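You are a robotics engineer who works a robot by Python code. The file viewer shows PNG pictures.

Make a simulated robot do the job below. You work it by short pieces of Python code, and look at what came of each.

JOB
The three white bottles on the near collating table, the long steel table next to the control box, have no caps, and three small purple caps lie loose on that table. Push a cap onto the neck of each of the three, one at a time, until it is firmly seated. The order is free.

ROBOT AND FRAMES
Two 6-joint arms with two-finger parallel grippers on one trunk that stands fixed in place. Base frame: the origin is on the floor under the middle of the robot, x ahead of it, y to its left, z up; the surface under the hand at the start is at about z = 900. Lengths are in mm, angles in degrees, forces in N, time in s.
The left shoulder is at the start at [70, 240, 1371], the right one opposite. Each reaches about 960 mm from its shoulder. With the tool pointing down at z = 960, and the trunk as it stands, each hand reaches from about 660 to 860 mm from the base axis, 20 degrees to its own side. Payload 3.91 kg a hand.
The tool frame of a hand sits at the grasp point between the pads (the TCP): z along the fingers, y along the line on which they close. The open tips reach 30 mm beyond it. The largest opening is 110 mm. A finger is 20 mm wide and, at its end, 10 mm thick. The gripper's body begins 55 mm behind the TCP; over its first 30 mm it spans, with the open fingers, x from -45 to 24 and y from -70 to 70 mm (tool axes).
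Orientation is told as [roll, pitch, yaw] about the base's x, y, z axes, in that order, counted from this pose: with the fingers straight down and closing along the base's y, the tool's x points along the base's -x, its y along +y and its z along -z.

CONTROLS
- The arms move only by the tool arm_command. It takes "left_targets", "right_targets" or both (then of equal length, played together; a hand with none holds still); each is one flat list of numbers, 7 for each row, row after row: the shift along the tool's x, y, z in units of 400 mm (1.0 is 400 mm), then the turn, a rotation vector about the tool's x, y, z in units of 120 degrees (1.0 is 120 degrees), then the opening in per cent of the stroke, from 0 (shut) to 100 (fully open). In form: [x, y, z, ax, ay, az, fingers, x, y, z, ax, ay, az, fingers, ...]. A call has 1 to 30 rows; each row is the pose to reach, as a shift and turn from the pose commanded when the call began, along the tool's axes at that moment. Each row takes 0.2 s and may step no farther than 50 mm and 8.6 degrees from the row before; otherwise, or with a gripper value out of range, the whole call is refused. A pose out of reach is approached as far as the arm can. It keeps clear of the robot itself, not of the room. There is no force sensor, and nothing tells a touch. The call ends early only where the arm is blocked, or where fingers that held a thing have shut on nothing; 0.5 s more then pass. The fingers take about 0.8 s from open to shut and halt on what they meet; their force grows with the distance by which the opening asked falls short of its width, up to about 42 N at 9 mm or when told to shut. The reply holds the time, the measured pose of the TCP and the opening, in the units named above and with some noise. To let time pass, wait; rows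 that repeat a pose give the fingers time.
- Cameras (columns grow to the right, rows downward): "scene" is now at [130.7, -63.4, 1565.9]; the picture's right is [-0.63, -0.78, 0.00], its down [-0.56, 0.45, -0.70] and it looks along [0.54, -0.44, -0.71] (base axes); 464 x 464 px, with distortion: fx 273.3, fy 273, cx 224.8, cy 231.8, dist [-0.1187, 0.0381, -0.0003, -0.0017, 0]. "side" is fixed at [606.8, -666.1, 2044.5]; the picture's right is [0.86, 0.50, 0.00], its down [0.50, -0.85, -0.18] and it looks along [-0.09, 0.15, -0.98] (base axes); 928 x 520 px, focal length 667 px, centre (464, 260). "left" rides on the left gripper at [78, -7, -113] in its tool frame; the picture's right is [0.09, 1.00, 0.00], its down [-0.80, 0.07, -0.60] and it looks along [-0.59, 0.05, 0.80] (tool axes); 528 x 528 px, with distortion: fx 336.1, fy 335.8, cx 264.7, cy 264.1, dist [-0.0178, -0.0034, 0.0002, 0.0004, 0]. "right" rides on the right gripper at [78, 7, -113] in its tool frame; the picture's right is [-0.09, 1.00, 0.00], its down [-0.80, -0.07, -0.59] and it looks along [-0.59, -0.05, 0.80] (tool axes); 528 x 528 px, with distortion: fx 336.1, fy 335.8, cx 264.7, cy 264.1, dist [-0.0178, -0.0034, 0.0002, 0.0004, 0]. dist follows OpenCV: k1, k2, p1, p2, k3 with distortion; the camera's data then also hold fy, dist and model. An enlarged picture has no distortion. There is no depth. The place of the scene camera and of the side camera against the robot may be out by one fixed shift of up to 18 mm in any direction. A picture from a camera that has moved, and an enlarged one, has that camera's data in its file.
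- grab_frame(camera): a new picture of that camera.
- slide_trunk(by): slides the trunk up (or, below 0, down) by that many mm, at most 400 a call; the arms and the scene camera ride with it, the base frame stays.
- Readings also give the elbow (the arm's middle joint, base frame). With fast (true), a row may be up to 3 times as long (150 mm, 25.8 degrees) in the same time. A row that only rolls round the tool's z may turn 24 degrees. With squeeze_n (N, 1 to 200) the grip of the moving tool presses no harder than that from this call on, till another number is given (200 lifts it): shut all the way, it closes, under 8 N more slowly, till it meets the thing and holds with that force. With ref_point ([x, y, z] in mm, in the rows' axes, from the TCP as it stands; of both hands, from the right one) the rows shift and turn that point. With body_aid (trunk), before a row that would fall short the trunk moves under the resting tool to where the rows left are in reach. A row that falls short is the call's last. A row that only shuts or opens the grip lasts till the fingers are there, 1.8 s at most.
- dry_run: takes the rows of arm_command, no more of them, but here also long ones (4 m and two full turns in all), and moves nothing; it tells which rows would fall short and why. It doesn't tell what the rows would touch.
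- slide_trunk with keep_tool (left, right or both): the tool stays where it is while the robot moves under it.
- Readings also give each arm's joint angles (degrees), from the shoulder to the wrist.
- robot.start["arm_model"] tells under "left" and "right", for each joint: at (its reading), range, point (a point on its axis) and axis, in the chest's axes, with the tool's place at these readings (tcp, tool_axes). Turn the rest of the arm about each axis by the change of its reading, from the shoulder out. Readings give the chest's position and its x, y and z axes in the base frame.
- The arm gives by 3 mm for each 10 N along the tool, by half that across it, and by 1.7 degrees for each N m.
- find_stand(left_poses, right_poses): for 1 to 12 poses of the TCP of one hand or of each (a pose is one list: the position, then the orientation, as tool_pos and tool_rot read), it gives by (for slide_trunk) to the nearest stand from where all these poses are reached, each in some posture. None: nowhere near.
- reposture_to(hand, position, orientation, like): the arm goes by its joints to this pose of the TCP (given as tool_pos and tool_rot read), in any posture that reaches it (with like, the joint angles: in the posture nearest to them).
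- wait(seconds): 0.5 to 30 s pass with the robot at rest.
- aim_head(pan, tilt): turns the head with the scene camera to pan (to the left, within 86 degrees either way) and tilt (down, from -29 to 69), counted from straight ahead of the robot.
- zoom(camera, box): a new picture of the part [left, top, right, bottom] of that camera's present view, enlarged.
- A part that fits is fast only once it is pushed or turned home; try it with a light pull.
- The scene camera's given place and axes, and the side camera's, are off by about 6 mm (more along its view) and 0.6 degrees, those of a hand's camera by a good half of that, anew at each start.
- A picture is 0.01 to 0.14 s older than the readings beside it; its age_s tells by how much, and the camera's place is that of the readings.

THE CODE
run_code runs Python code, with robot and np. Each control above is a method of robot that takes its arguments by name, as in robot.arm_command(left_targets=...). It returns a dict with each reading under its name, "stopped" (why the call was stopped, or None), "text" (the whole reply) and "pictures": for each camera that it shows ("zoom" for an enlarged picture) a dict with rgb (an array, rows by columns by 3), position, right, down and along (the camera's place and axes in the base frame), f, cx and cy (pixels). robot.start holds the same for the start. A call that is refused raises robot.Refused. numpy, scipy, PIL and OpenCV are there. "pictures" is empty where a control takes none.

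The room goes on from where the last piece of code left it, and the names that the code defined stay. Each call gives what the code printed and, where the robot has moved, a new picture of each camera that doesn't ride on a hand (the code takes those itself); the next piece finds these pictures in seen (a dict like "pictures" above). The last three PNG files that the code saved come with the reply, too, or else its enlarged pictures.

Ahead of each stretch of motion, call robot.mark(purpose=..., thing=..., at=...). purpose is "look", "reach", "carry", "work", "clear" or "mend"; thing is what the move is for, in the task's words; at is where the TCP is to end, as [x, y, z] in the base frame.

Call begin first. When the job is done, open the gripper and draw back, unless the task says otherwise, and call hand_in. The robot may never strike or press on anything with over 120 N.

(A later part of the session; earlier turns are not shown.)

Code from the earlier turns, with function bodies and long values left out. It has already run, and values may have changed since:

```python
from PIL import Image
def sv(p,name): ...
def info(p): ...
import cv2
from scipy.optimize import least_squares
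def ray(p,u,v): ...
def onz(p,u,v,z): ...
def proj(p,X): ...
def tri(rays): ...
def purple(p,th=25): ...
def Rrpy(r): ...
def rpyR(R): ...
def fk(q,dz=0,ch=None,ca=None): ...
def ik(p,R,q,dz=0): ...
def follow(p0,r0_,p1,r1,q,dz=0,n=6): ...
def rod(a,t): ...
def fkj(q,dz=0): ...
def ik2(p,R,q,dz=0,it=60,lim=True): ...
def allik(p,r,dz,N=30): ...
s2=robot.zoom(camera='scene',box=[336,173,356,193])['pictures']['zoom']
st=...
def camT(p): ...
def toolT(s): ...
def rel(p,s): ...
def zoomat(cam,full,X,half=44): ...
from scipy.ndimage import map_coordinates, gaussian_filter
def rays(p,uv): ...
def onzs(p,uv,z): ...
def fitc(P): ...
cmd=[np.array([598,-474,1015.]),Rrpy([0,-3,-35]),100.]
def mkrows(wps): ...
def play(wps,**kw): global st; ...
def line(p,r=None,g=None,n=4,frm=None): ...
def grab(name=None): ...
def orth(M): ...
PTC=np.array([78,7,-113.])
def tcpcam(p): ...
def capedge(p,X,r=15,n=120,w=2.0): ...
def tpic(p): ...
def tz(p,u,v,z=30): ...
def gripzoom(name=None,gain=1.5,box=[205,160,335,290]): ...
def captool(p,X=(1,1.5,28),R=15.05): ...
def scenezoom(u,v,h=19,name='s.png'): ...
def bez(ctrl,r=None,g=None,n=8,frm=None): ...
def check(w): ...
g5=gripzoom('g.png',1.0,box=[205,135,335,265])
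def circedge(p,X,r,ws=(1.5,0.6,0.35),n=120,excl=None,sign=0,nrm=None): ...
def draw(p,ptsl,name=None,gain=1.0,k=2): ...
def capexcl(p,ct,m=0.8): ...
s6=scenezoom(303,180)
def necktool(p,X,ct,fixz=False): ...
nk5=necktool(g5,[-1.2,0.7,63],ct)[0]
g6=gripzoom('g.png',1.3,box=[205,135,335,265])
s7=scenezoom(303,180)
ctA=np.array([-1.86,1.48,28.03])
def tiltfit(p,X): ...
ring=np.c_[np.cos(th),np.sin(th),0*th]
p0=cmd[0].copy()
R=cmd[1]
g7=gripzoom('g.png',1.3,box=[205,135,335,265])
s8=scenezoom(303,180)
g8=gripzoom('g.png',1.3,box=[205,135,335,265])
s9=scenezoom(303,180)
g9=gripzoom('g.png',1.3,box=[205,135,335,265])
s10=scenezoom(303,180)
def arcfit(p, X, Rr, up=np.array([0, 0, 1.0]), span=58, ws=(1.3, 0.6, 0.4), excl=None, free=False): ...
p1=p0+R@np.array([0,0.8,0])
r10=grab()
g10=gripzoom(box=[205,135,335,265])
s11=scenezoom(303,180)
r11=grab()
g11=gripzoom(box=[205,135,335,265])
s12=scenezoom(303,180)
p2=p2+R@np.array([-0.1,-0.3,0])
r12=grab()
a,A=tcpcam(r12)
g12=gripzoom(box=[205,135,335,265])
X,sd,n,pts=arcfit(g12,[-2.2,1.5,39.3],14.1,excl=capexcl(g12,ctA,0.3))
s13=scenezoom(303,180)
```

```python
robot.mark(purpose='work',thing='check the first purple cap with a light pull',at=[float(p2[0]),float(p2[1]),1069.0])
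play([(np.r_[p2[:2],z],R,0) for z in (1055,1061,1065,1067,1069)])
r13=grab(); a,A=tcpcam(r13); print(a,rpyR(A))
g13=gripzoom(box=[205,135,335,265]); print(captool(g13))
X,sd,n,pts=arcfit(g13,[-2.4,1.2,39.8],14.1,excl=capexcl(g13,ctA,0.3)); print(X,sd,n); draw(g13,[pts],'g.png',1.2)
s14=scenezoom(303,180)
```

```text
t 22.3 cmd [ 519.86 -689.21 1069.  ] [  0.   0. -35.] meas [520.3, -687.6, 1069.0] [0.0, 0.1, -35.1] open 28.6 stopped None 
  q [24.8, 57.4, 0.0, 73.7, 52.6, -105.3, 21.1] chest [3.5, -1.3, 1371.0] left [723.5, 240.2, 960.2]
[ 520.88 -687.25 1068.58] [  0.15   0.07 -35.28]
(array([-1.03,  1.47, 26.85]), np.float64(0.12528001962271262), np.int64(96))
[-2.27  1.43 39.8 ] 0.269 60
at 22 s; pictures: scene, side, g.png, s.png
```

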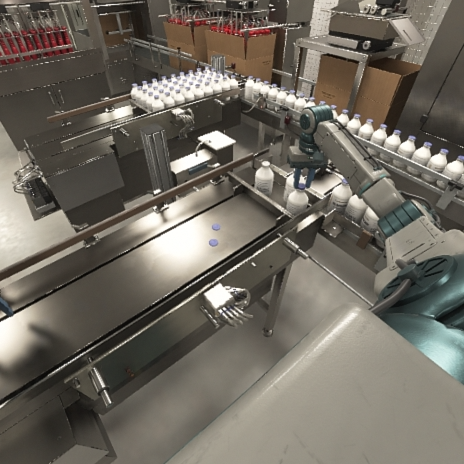

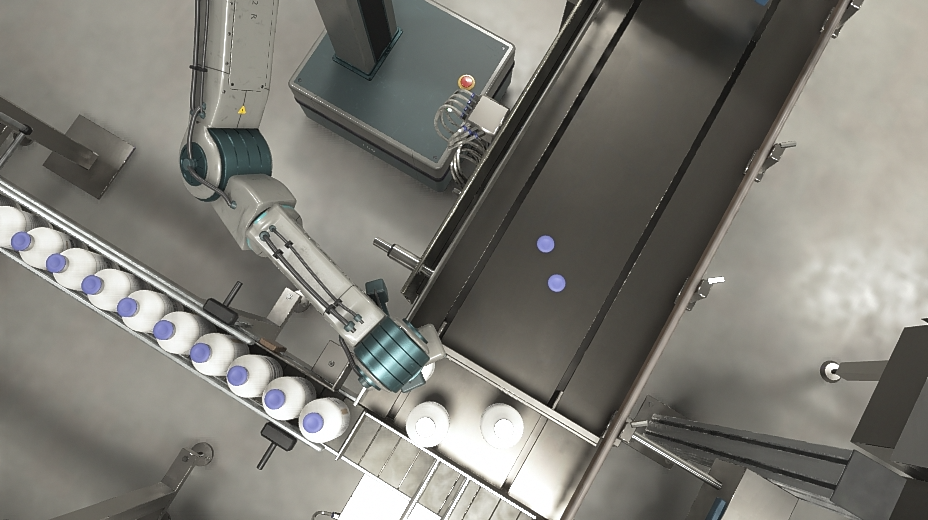

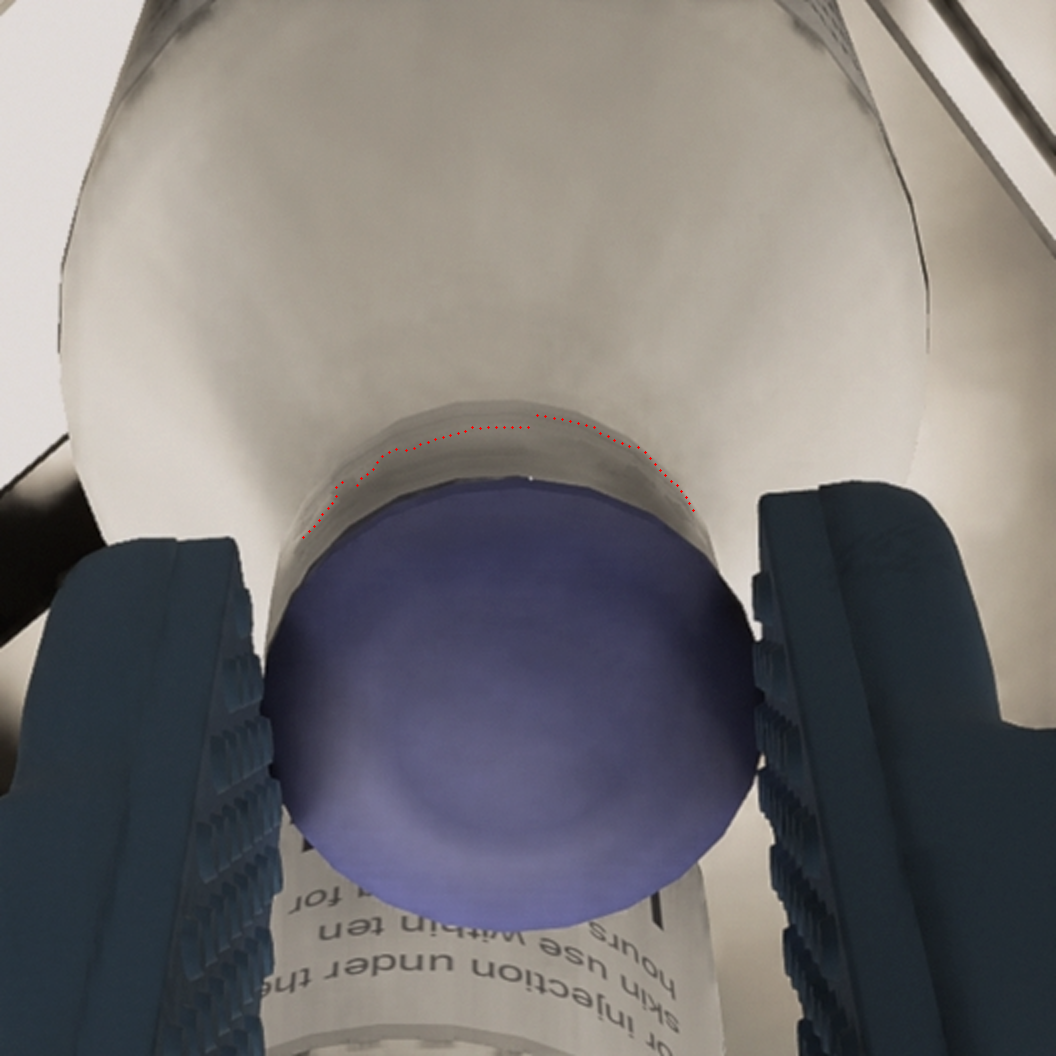

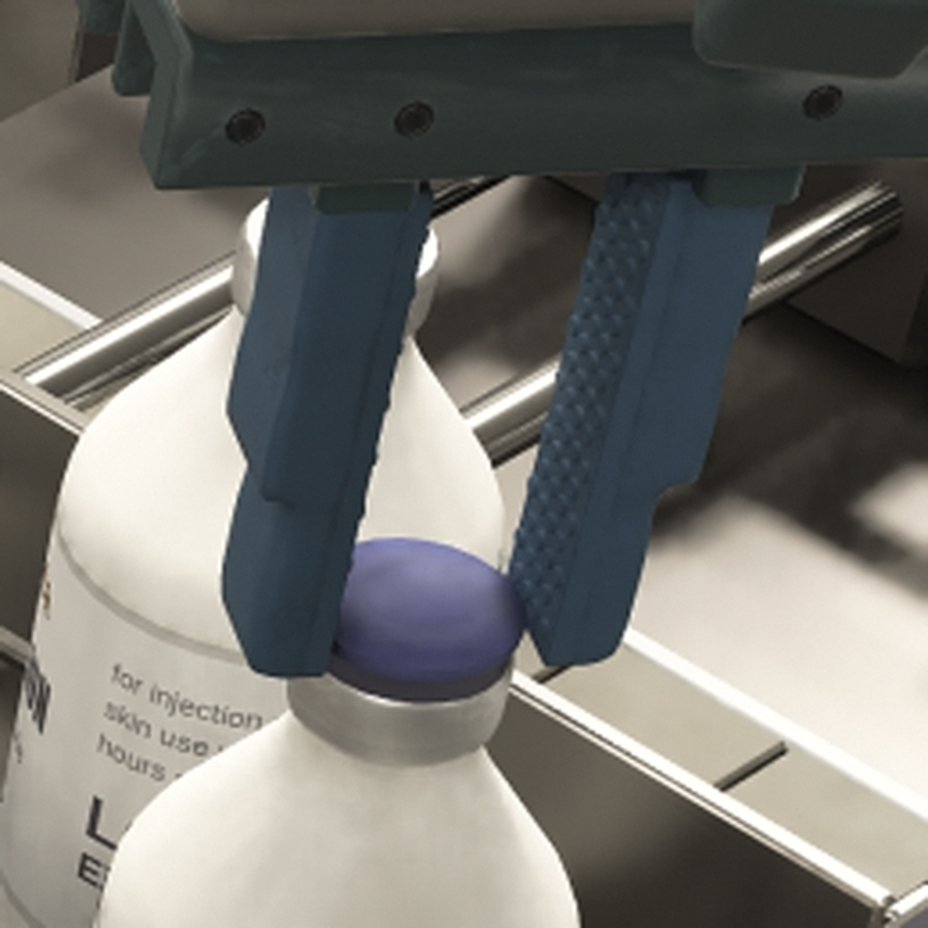

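```python
def shift(a,b,box):
    x0,y0,x1,y1=box
    A=cv2.GaussianBlur(a['rgb'].mean(2).astype(np.float32),(0,0),1.0); B=cv2.GaussianBlur(b['rgb'].mean(2).astype(np.float32),(0,0),1.0)
    A=A-cv2.GaussianBlur(A,(0,0),4); B=B-cv2.GaussianBlur(B,(0,0),4)
    T=A[y0:y1,x0:x1]; m=cv2.matchTemplate(B,T,cv2.TM_CCOEFF_NORMED); _,mx,_,l=cv2.minMaxLoc(m)
    W=np.array([[1,0,l[0]],[0,1,l[1]]],np.float32)
    try: mx,W=cv2.findTransformECC(T,B,W,cv2.MOTION_TRANSLATION,(3,100,1e-6),None,1)
    except Exception as e: pass
    return np.array([W[0,2]-x0,W[1,2]-y0,mx])
for n,s in [('s7',s7),('press1',s8),('pull1',s9),('s10',s10),('s11',s11),('s12',s12),('press2',s13),('pull2',s14)]:
    print(n,'b1L',shift(s6,s,(50,365,135,445)),'b1R',shift(s6,s,(235,375,295,445)),'b2',shift(s6,s,(15,190,110,360)))
print()
for n,g in [('press1',g7),('pull1',g8),('g9',g9),('g10',g10),('g11',g11),('press2',g12),('pull2',g13)]:
    a=g['rgb'].astype(float); S=gaussian_filter(a[...,2]-(a[...,0]+a[...,1])/2,0.7); L=gaussian_filter(a.mean(2),0.7)
    def ed(v,o):
        d=np.abs(np.gradient(v)); i=d.argmax(); w=d[i-2:i+3]; return round(o+(w*np.arange(i-2,i+3)).sum()/w.sum(),2)
    print(n,'near',ed(S[230:250,245:275].mean(1),230),'far',ed(L[455:475,240:270].mean(1),455),'fingerL',ed(L[262:278,92:112].mean(1),262),ed(L[276:288,110:130].mean(0),110),'fingerR',ed(L[238:254,388:405].mean(1),238),ed(L[255:280,370:390].mean(0),370))
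# seated cap on the conveyor
o=s2['position']; pts,c,sd=capedge(s2,onz(s2,240,203,1050)); print(c,sd)
P_=onzs(s2,pts,1050)[:,:2]; C=o+(np.r_[c[:2],1050]-o)*15.2/c[2]; print(C)
im1=draw(s2,[proj(s2,C+ring*15.05),proj(s2,C+[0,0,-11.5]+ring*14.1)],k=4)[500:1300,550:1350]
o=s13['position']; C2=onz(s13,206,325,1059.5)
im2=draw(s13,[proj(s13,C2+ring*15.05),proj(s13,C2+[0,0,-11.5]+ring*14.1)],k=4)[950:1750,420:1220]
Image.fromarray(np.hstack([im1,im2])).save('c.png')
```

```text
s7 b1L [0.36 0.14 0.99] b1R [ 0.29 -0.    0.99] b2 [0.28 0.07 0.99]
press1 b1L [-0.86  1.48  0.98] b1R [-1.5   0.99  0.99] b2 [-0.83  2.11  0.97]
pull1 b1L [0.08 0.18 0.99] b1R [-0.01  0.03  0.99] b2 [0.   0.28 0.99]
s10 b1L [0.54 0.18 0.98] b1R [0.54 0.11 0.99] b2 [0.43 0.09 0.98]
s11 b1L [0.18 0.11 0.99] b1R [ 0.04 -0.06  0.99] b2 [0.01 0.08 0.98]
s12 b1L [0.48 0.11 0.99] b1R [ 0.46 -0.03  0.99] b2 [0.3  0.07 0.94]
press2 b1L [0.07 4.2  0.98] b1R [-0.95  3.41  0.99] b2 [0.05 5.79 0.89]
pull2 b1L [0.39 0.24 0.99] b1R [ 0.33 -0.01  0.99] b2 [0.21 0.29 0.95]

press1 near 238.27 far 465.76 fingerL 268.9 120.01 fingerR 245.18 378.84
pull1 near 238.88 far 471.52 fingerL 268.9 119.96 fingerR 245.2 378.89
g9 near 238.85 far 464.98 fingerL 268.91 119.96 fingerR 245.21 378.95
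g10 near 238.84 far 465.42 fingerL 268.9 119.96 fingerR 245.2 378.88
g11 near 238.84 far 465.41 fingerL 268.9 119.97 fingerR 245.2 378.88
press2 near 239.13 far 465.12 fingerL 268.9 119.96 fingerR 245.18 378.9
pull2 near 239.03 far 465.02 fingerL 268.9 119.96 fingerR 245.21 378.89
[ 453.83 -847.08   16.12] 0.7683689954579306
[ 435.44 -802.49 1079.35]
at 22 s; pictures: c.png
```

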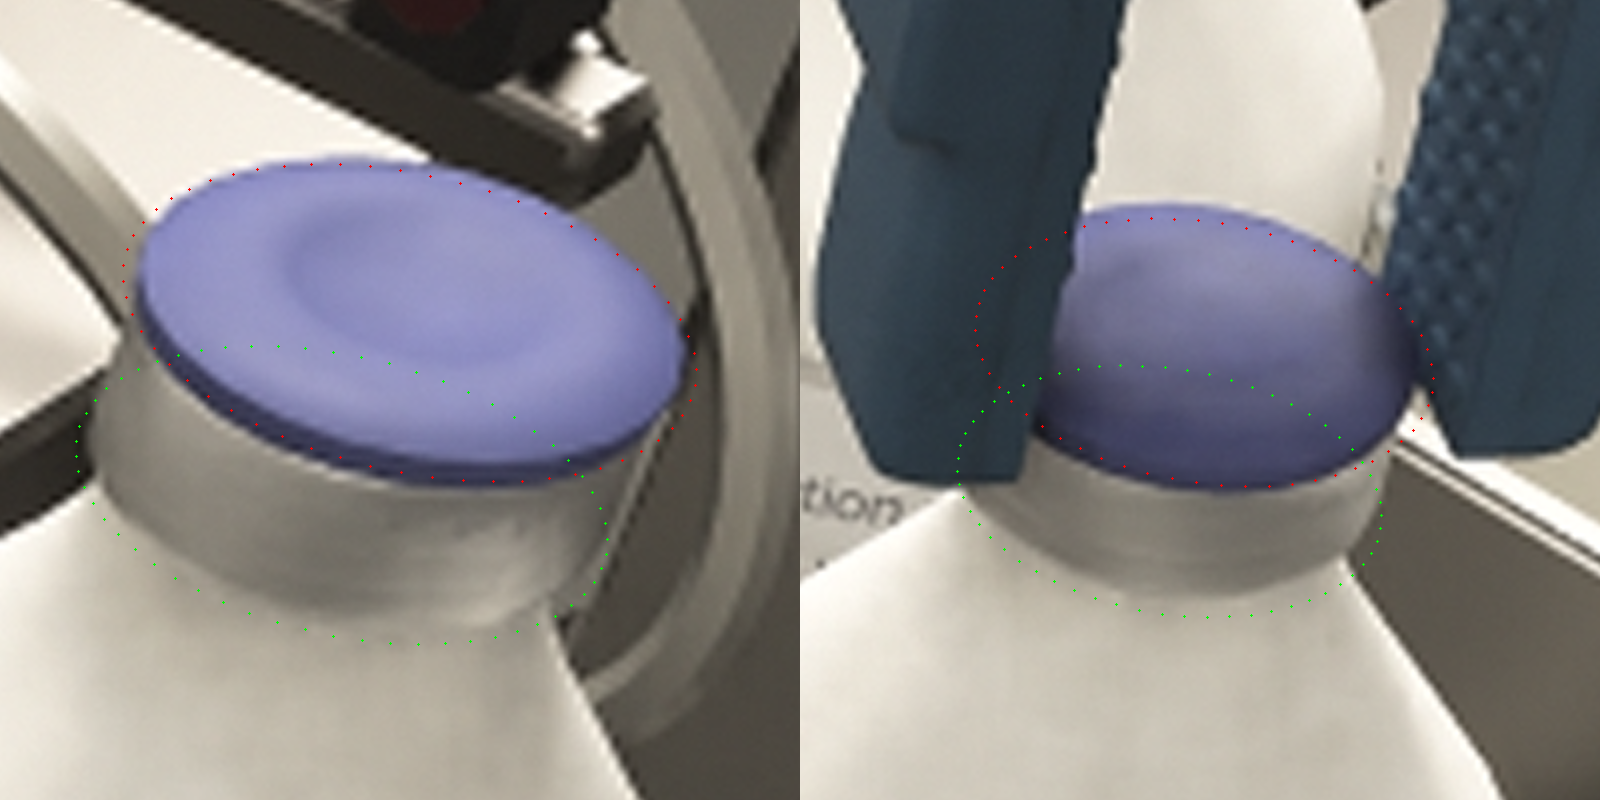

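```python
robot.mark(purpose='mend',thing='lift the first purple cap clear and set it on the neck again',at=[float(p2[0]),float(p2[1]),1065.0])
play([(np.r_[p2[:2],z],R,0) for z in (1078,1092,1097,1090,1079,1072,1068.5,1067)],squeeze_n=25)
g14=gripzoom(box=[205,135,335,265]); a,A=tcpcam(g14); print(a,rpyR(A))
def collar(g,X,ct,**kw):
    best=None
    for dx in (-1.5,0,1.5):
        for dy in (-1.2,0,1.2):
            try: r=arcfit(g,np.array(X)+[dx,dy,0],14.1,excl=capexcl(g,ct,0.3),**kw)
            except Exception: continue
            if r[2]>=40 and (best is None or r[1]<best[1]): best=r
    return best
X,sd,n,pts=collar(g14,[-2.2,1.5,41.5],ctA); print(X,sd,n); draw(g14,[pts],'g.png',1.2)
```

```text
t 24.2 cmd [ 519.86 -689.21 1067.  ] [  0.   0. -35.] meas [520.1, -689.3, 1067.2] [0.0, 0.2, -35.1] open 28.6 stopped None 
  q [24.9, 57.3, 0.0, 73.4, 52.4, -105.2, 20.8] chest [3.8, -1.6, 1371.0] left [723.8, 239.8, 959.9]
[ 520.83 -689.17 1067.92] [  0.11   0.12 -35.21]
[-1.17  1.78 41.5 ] 0.066 60
at 24 s; pictures: scene, side, g.png
```

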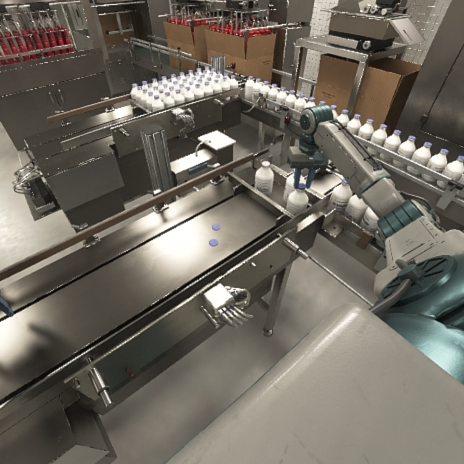

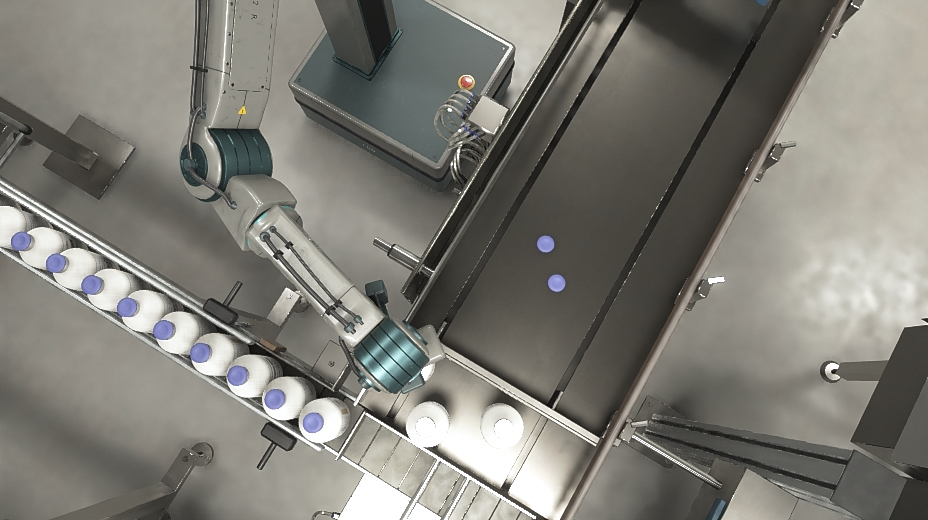

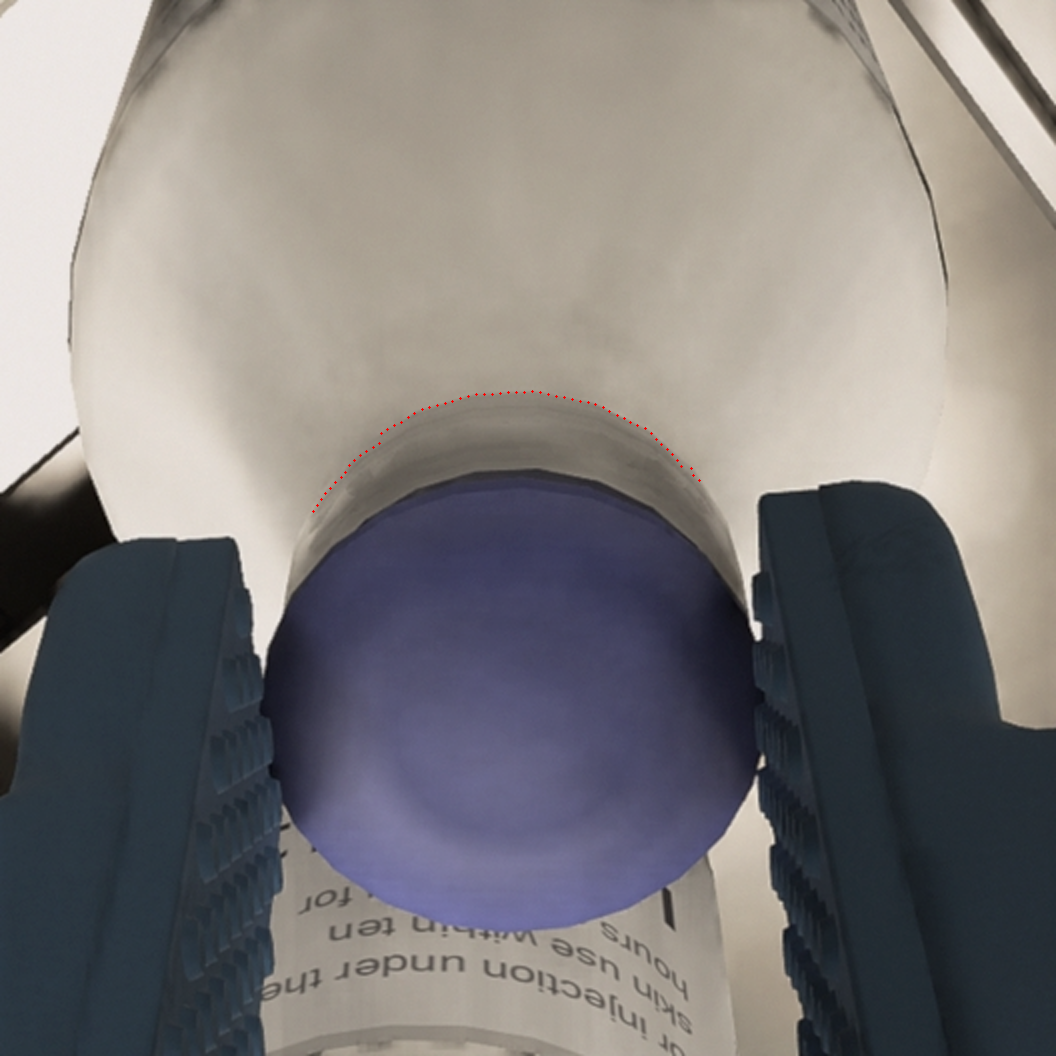

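```python
p3=p2+R@np.array([0.3,0.1,0])
play([(np.r_[p3[:2],z],R,0) for z in (1065.7,1064.7)])
g15=gripzoom(box=[205,135,335,265]); a,A=tcpcam(g15); print(a,rpyR(A))
X,sd,n,pts=collar(g15,[-2.2,1.5,39.8],ctA); print(X,sd,n)
if abs(X[0]+2.1)<0.8 and abs(X[1]-1.5)<0.7:
    robot.mark(purpose='clear',thing='let go of the first purple cap on the neck',at=[float(x) for x in cmd[0]])
    play([(cmd[0],R,33)])
g16=gripzoom('g.png',1.2,box=[205,135,335,265]); print(captool(g16)); print(collar(g16,[-2.2,1.5,39.8],ctA)[:3])
s16=scenezoom(303,180)
```

```text
t 24.8 cmd [ 519.67 -688.96 1064.7 ] [  0.   0. -35.] meas [519.6, -688.3, 1064.9] [0.0, 0.2, -35.1] open 28.6 stopped None 
  q [24.5, 57.3, 0.0, 73.5, 52.6, -104.9, 20.9] chest [3.8, -1.6, 1371.0] left [723.7, 239.8, 959.9]
[ 519.76 -687.99 1065.56] [  0.19   0.16 -35.19]
[-2.05  1.52 39.8 ] 0.071 60
t 25.5 cmd [ 519.67 -688.96 1064.7 ] [  0.   0. -35.] meas [519.3, -688.3, 1065.0] [0.1, 0.3, -35.1] open 36.3 stopped None 
  q [24.5, 57.4, 0.0, 73.5, 52.7, -105.0, 20.9] chest [3.8, -1.7, 1371.0] left [723.7, 239.8, 959.9]
(array([-1.08,  1.43, 28.76]), np.float64(0.14318152944816787), np.int64(116))
(array([-2.34,  1.54, 39.8 ]), 0.045, 60)
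at 26 s; pictures: scene, side, g.png, s.png
```

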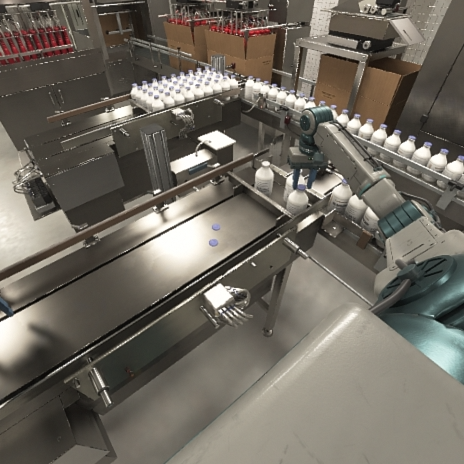

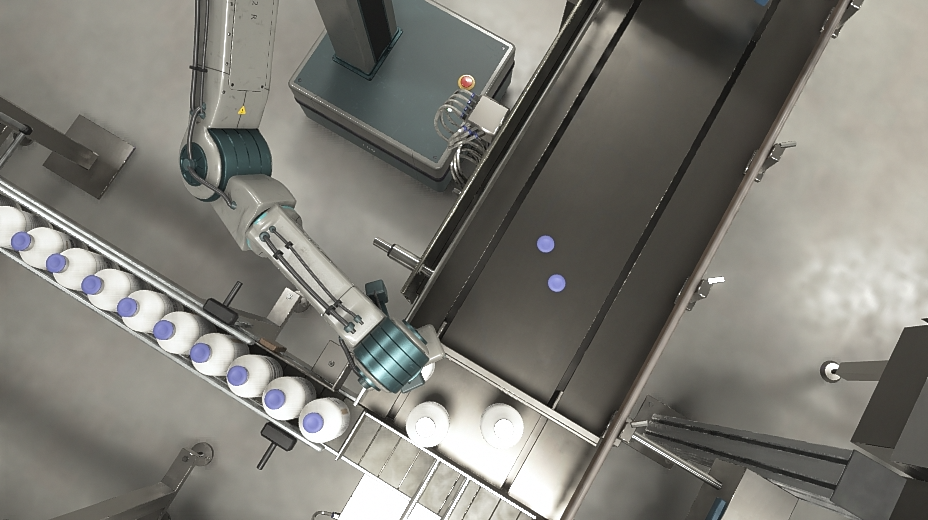

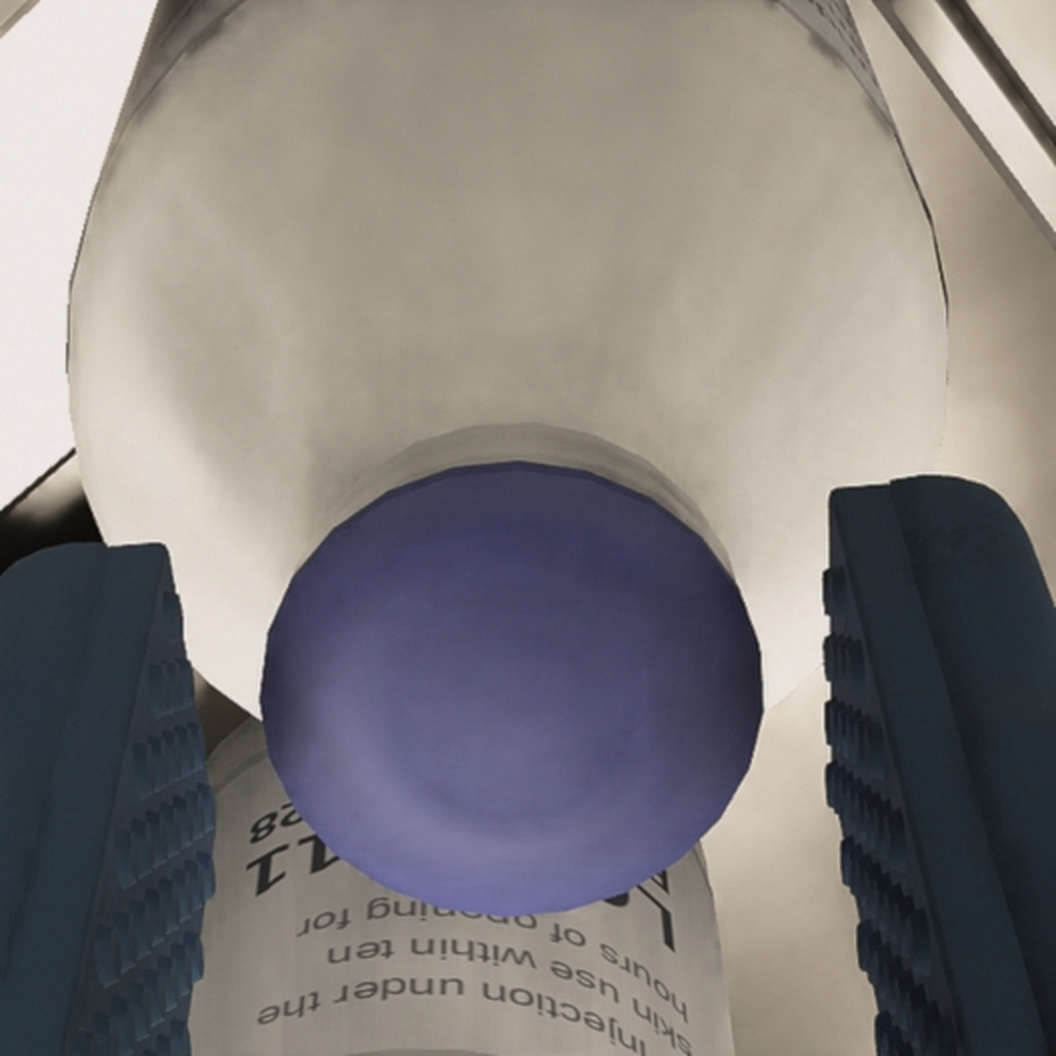

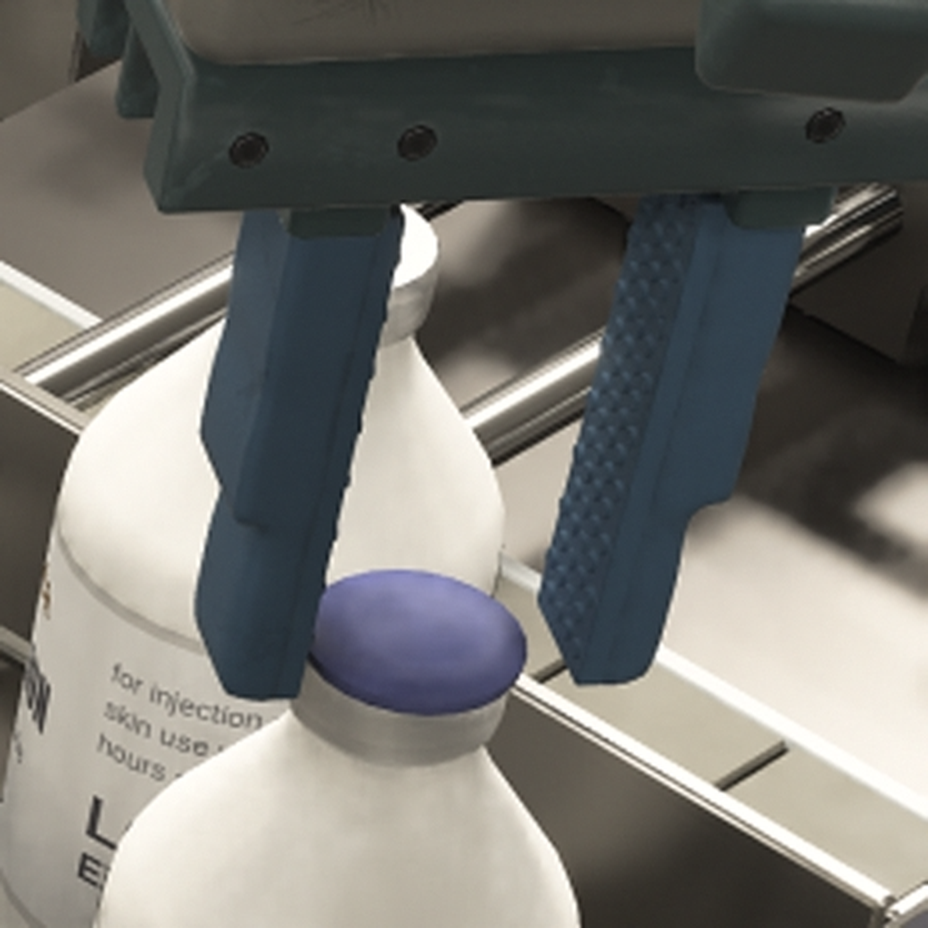

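```python
p4=p3+R@np.array([-2.5,0,0])
robot.mark(purpose='work',thing='press the first purple cap home with the shut finger tips',at=[float(p4[0]),float(p4[1]),1054.0])
play([(np.r_[p4[:2],1072],R,33),(np.r_[p4[:2],1072],R,0)])
g17=gripzoom('g0.png',1.2,box=[205,135,335,265])
if st['right_opening']<4:
    play([(np.r_[p4[:2],z],R,0) for z in (1068,1065,1061,1057,1054,1054)])
g18=gripzoom('g.png',1.2,box=[205,135,335,265]); a,A=tcpcam(g18); print(a,rpyR(A))
s18=scenezoom(303,180)
```

```text
t 27.4 cmd [ 521.72 -690.39 1072.  ] [  0.   0. -35.] meas [521.7, -691.4, 1072.4] [0.2, 0.1, -35.2] open 0.0 stopped None 
  q [25.6, 57.3, 0.0, 73.1, 52.2, -105.6, 20.5] chest [3.8, -1.6, 1371.0] left [723.7, 239.8, 959.9]
t 28.7 cmd [ 521.72 -690.39 1054.  ] [  0.   0. -35.] meas [521.7, -690.6, 1067.1] [0.0, -0.5, -35.2] open 0.0 stopped None 
  q [25.4, 56.8, 0.0, 72.2, 51.3, -104.5, 19.8] chest [1.3, 1.0, 1370.1] left [722.3, 240.1, 960.2]
[ 521.13 -689.94 1068.19] [  0.04  -0.58 -35.26]
at 29 s; pictures: scene, side, g0.png, g.png, s.png
```

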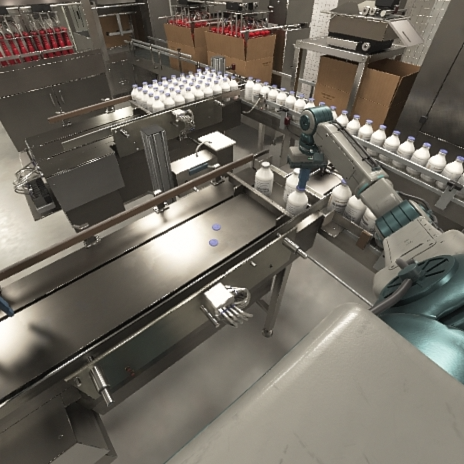

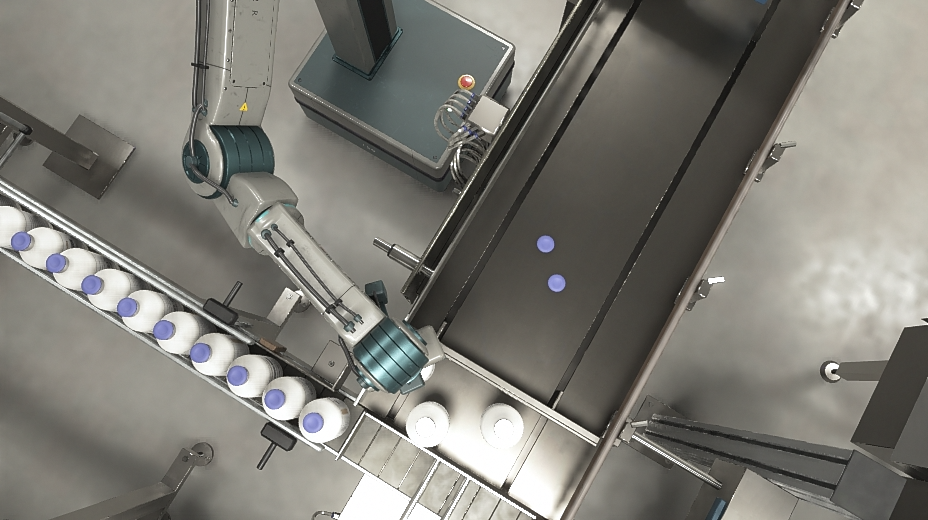

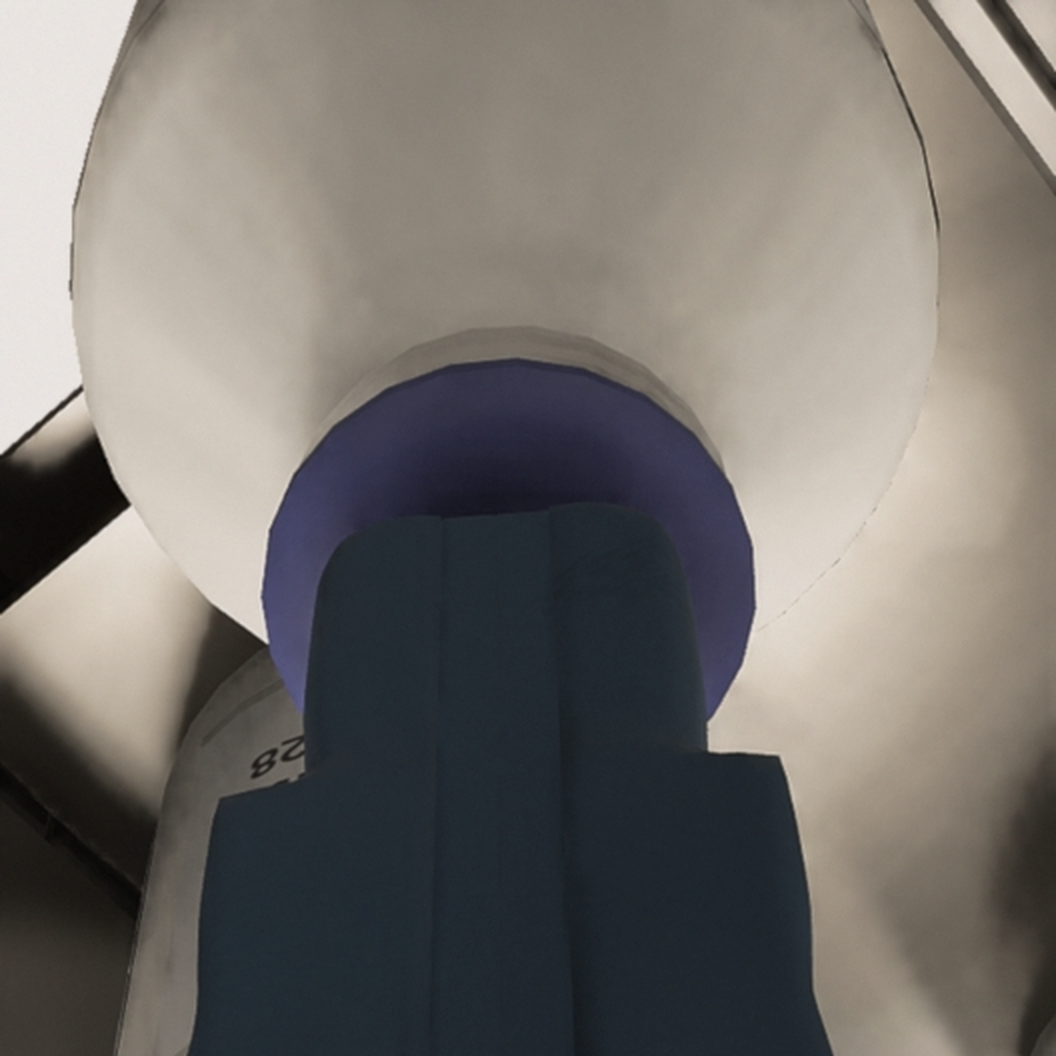

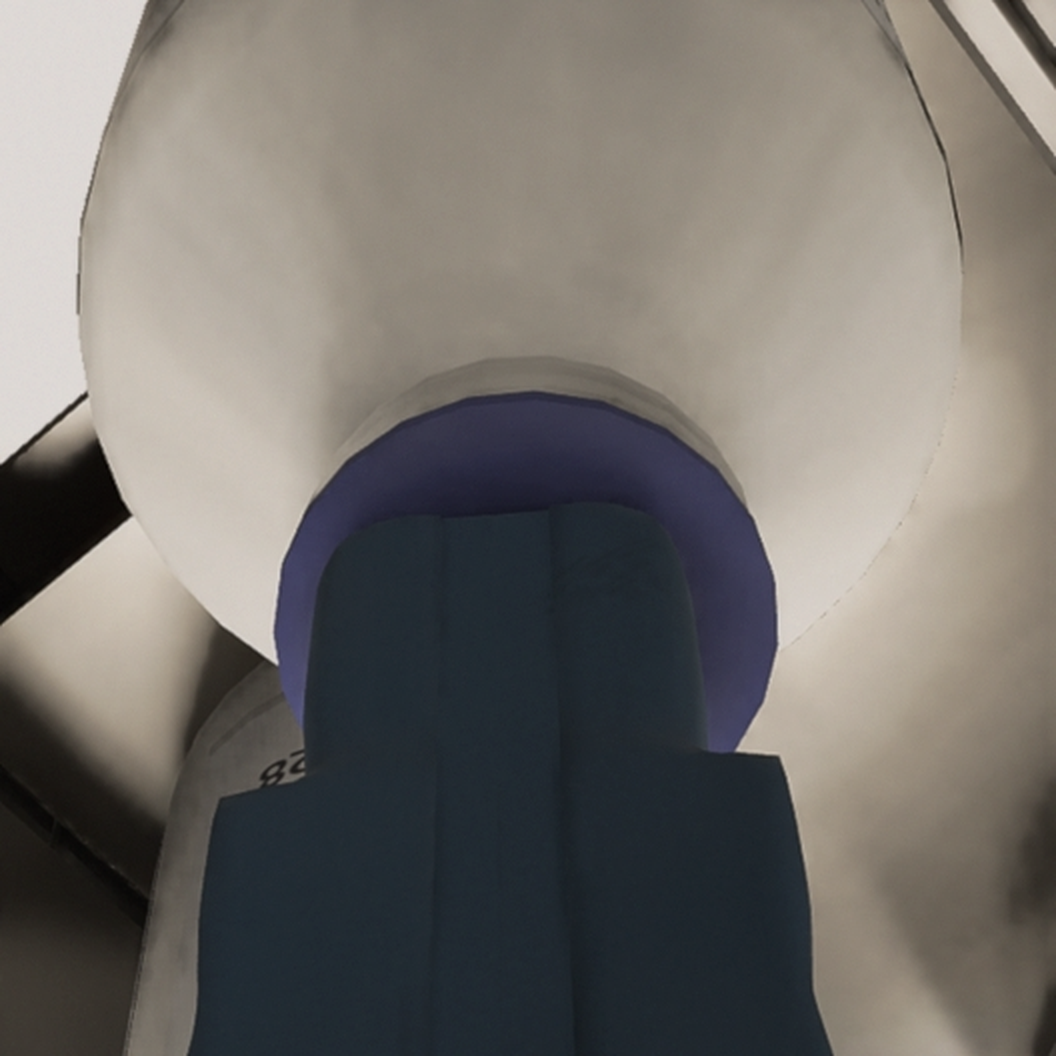

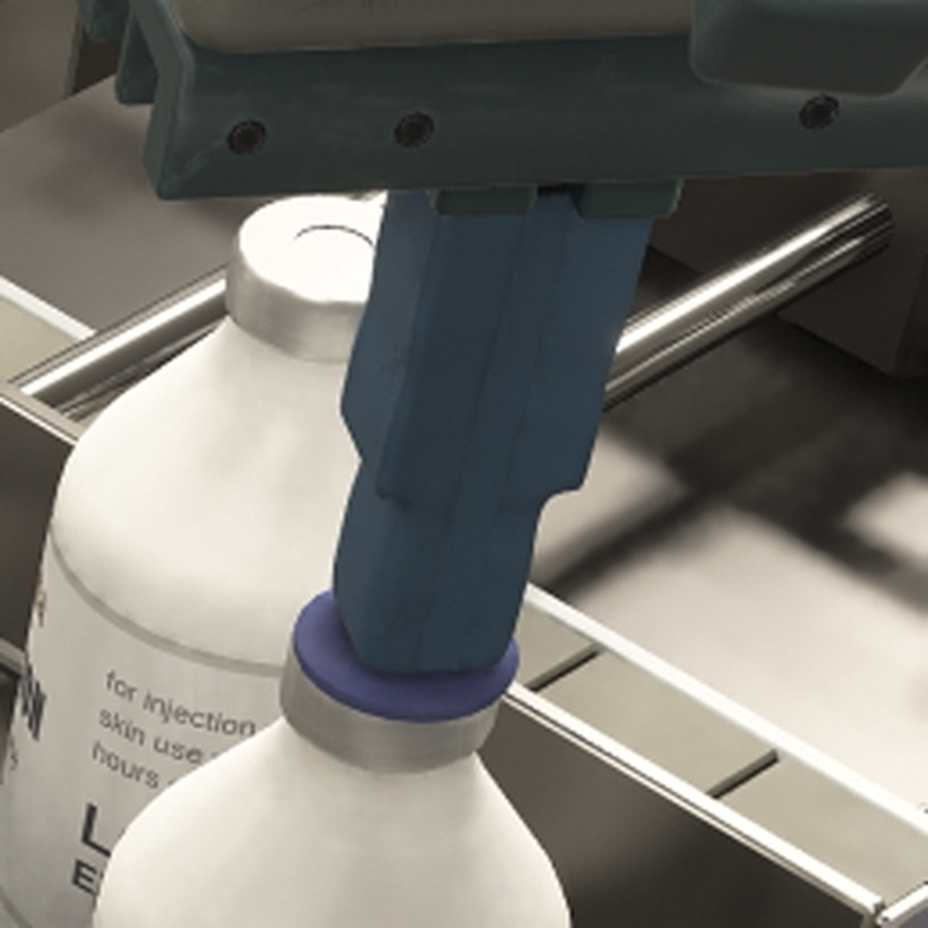

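```python
robot.mark(purpose='work',thing='check the first purple cap with a light pull',at=[float(p4[0]),float(p4[1]),1066.5])
p5=p4+R@np.array([0,0.3,0])
play([(np.r_[p4[:2],1062],R,0),(np.r_[p4[:2],1071],R,0),(np.r_[p4[:2],1071],R,34),(np.r_[p5[:2],1068.5],R,34),(np.r_[p5[:2],1065.5],R,34),(np.r_[p5[:2],1063.7],R,34)])
g19=gripzoom('g.png',1.2,box=[205,135,335,265]); a,A=tcpcam(g19); print(a,rpyR(A)); print(captool(g19)); print(collar(g19,[0.3,1.5,39.8],captool(g19)[0])[:3])
s19=scenezoom(303,180)
```

```text
t 30.7 cmd [ 521.89 -690.15 1063.7 ] [  0.   0. -35.] meas [523.2, -691.6, 1064.9] [0.0, 0.3, -35.2] open 36.8 stopped None 
  q [25.6, 56.6, 0.0, 72.4, 51.3, -105.3, 20.1] chest [4.9, -3.2, 1369.5] left [723.9, 238.3, 960.9]
[ 522.59 -690.35 1064.73] [ -0.02   0.27 -35.24]
(array([ 1.7 ,  2.09, 27.85]), np.float64(0.14592636491979438), np.int64(119))
(array([ 1.37,  1.46, 39.8 ]), 0.04, 60)
at 31 s; pictures: scene, side, g.png, s.png
```

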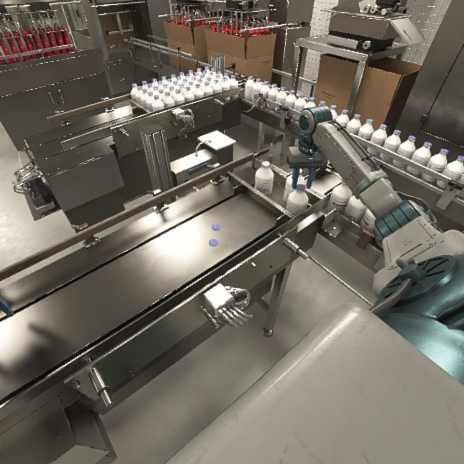

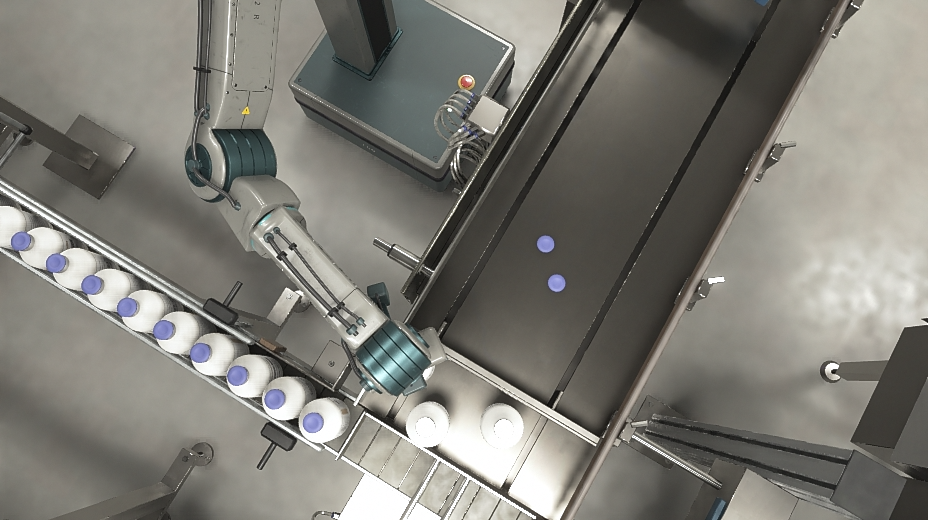

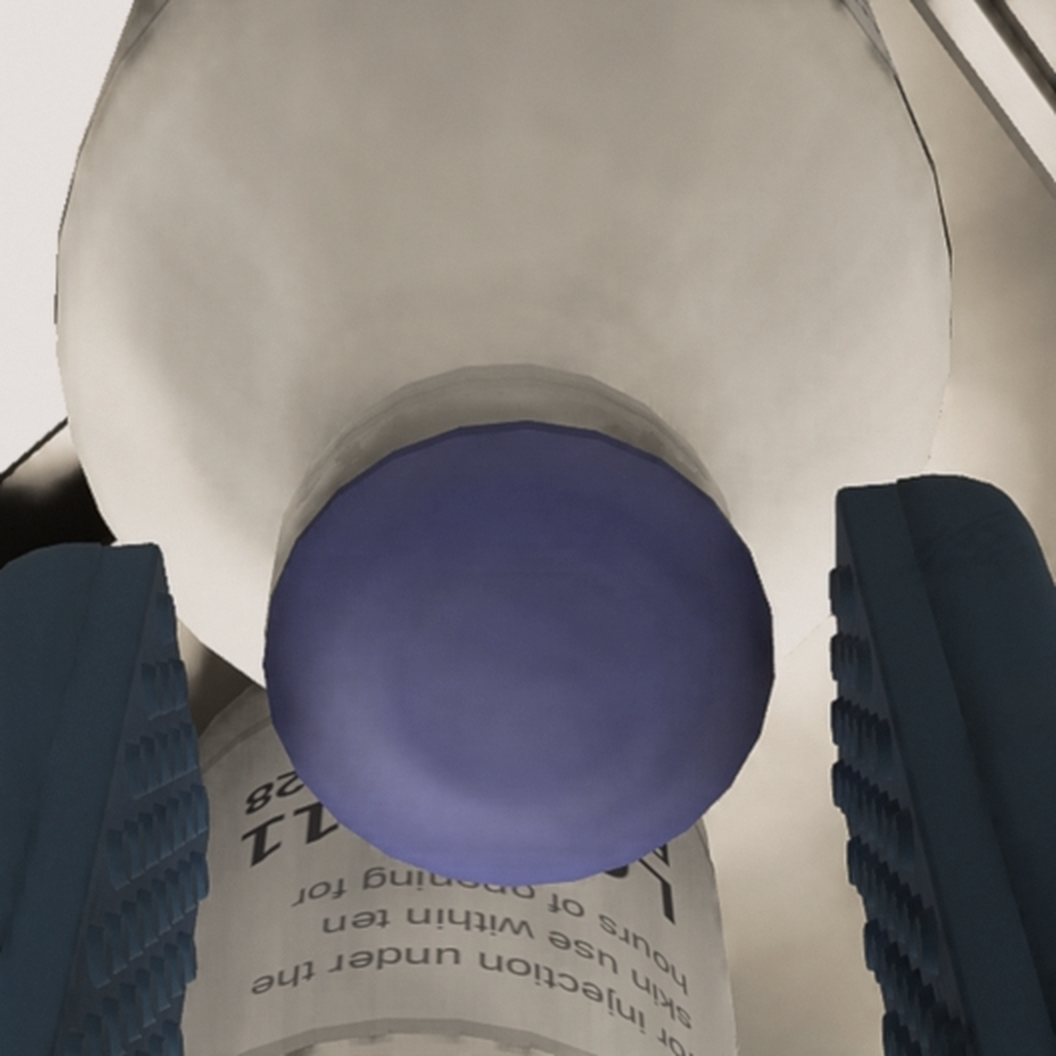

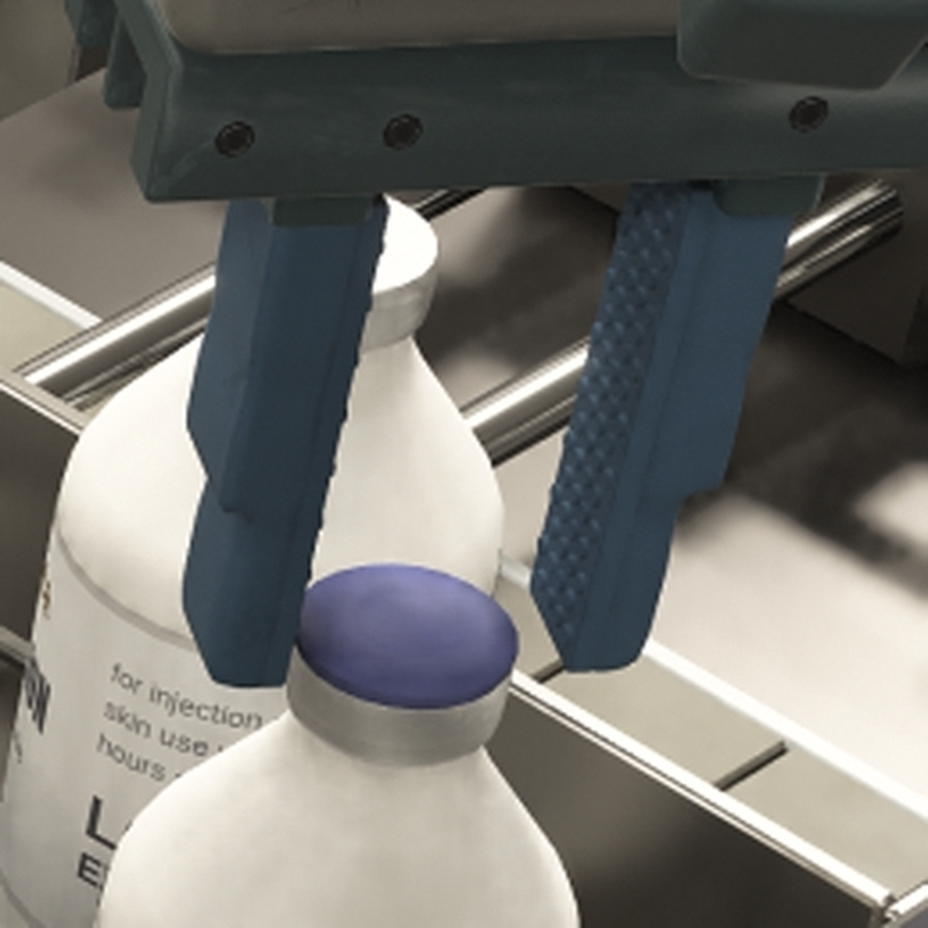

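```python
play([(cmd[0],R,0)],squeeze_n=3)
g20=gripzoom(box=[205,135,335,265]); print(captool(g20)); print(collar(g20,[0.8,1.5,39.8],captool(g20)[0])[:3]); s20=scenezoom(303,180)
if 27<st['right_opening']<31:
    play([(np.r_[p5[:2],z],R,0) for z in (1065,1066.3)])
g21=gripzoom(box=[205,135,335,265]); print(captool(g21)); print(collar(g21,[0.8,1.5,39.8],captool(g21)[0])[:3]); s21=scenezoom(303,180)
def side(ps,name,k=1.6,gain=1.0):
    im=np.clip(np.hstack([p['rgb'] for p in ps])*gain,0,255).astype(np.uint8); Image.fromarray(im).resize((int(im.shape[1]*k),int(im.shape[0]*k)),Image.LANCZOS).save(name)
side([g20,g21],'g.png',1.8,1.2); side([s20,s21],'s.png',2)
```

```text
t 32.3 cmd [ 521.89 -690.15 1063.7 ] [  0.   0. -35.] meas [523.0, -691.3, 1064.6] [-0.2, 0.0, -35.2] open 29.0 stopped None 
  q [25.3, 56.7, 0.0, 72.6, 51.4, -105.0, 20.2] chest [4.9, -3.1, 1369.5] left [724.0, 238.5, 960.9]
(array([ 1.45,  1.54, 27.18]), np.float64(0.13582320781024287), np.int64(104))
(array([ 1.01,  1.38, 39.8 ]), 0.046, 60)
t 33.1 cmd [ 521.89 -690.15 1066.3 ] [  0.   0. -35.] meas [522.4, -690.0, 1066.3] [-0.2, 0.0, -35.2] open 29.1 stopped None 
  q [25.4, 56.8, 0.0, 72.8, 51.5, -105.2, 20.3] chest [4.9, -3.1, 1369.6] left [723.9, 238.5, 960.8]
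(array([ 1.43,  1.51, 27.22]), np.float64(0.12701060898712266), np.int64(100))
(array([ 1.63,  1.31, 39.8 ]), 0.042, 60)
at 33 s; pictures: scene, side, g.png, s.png
```

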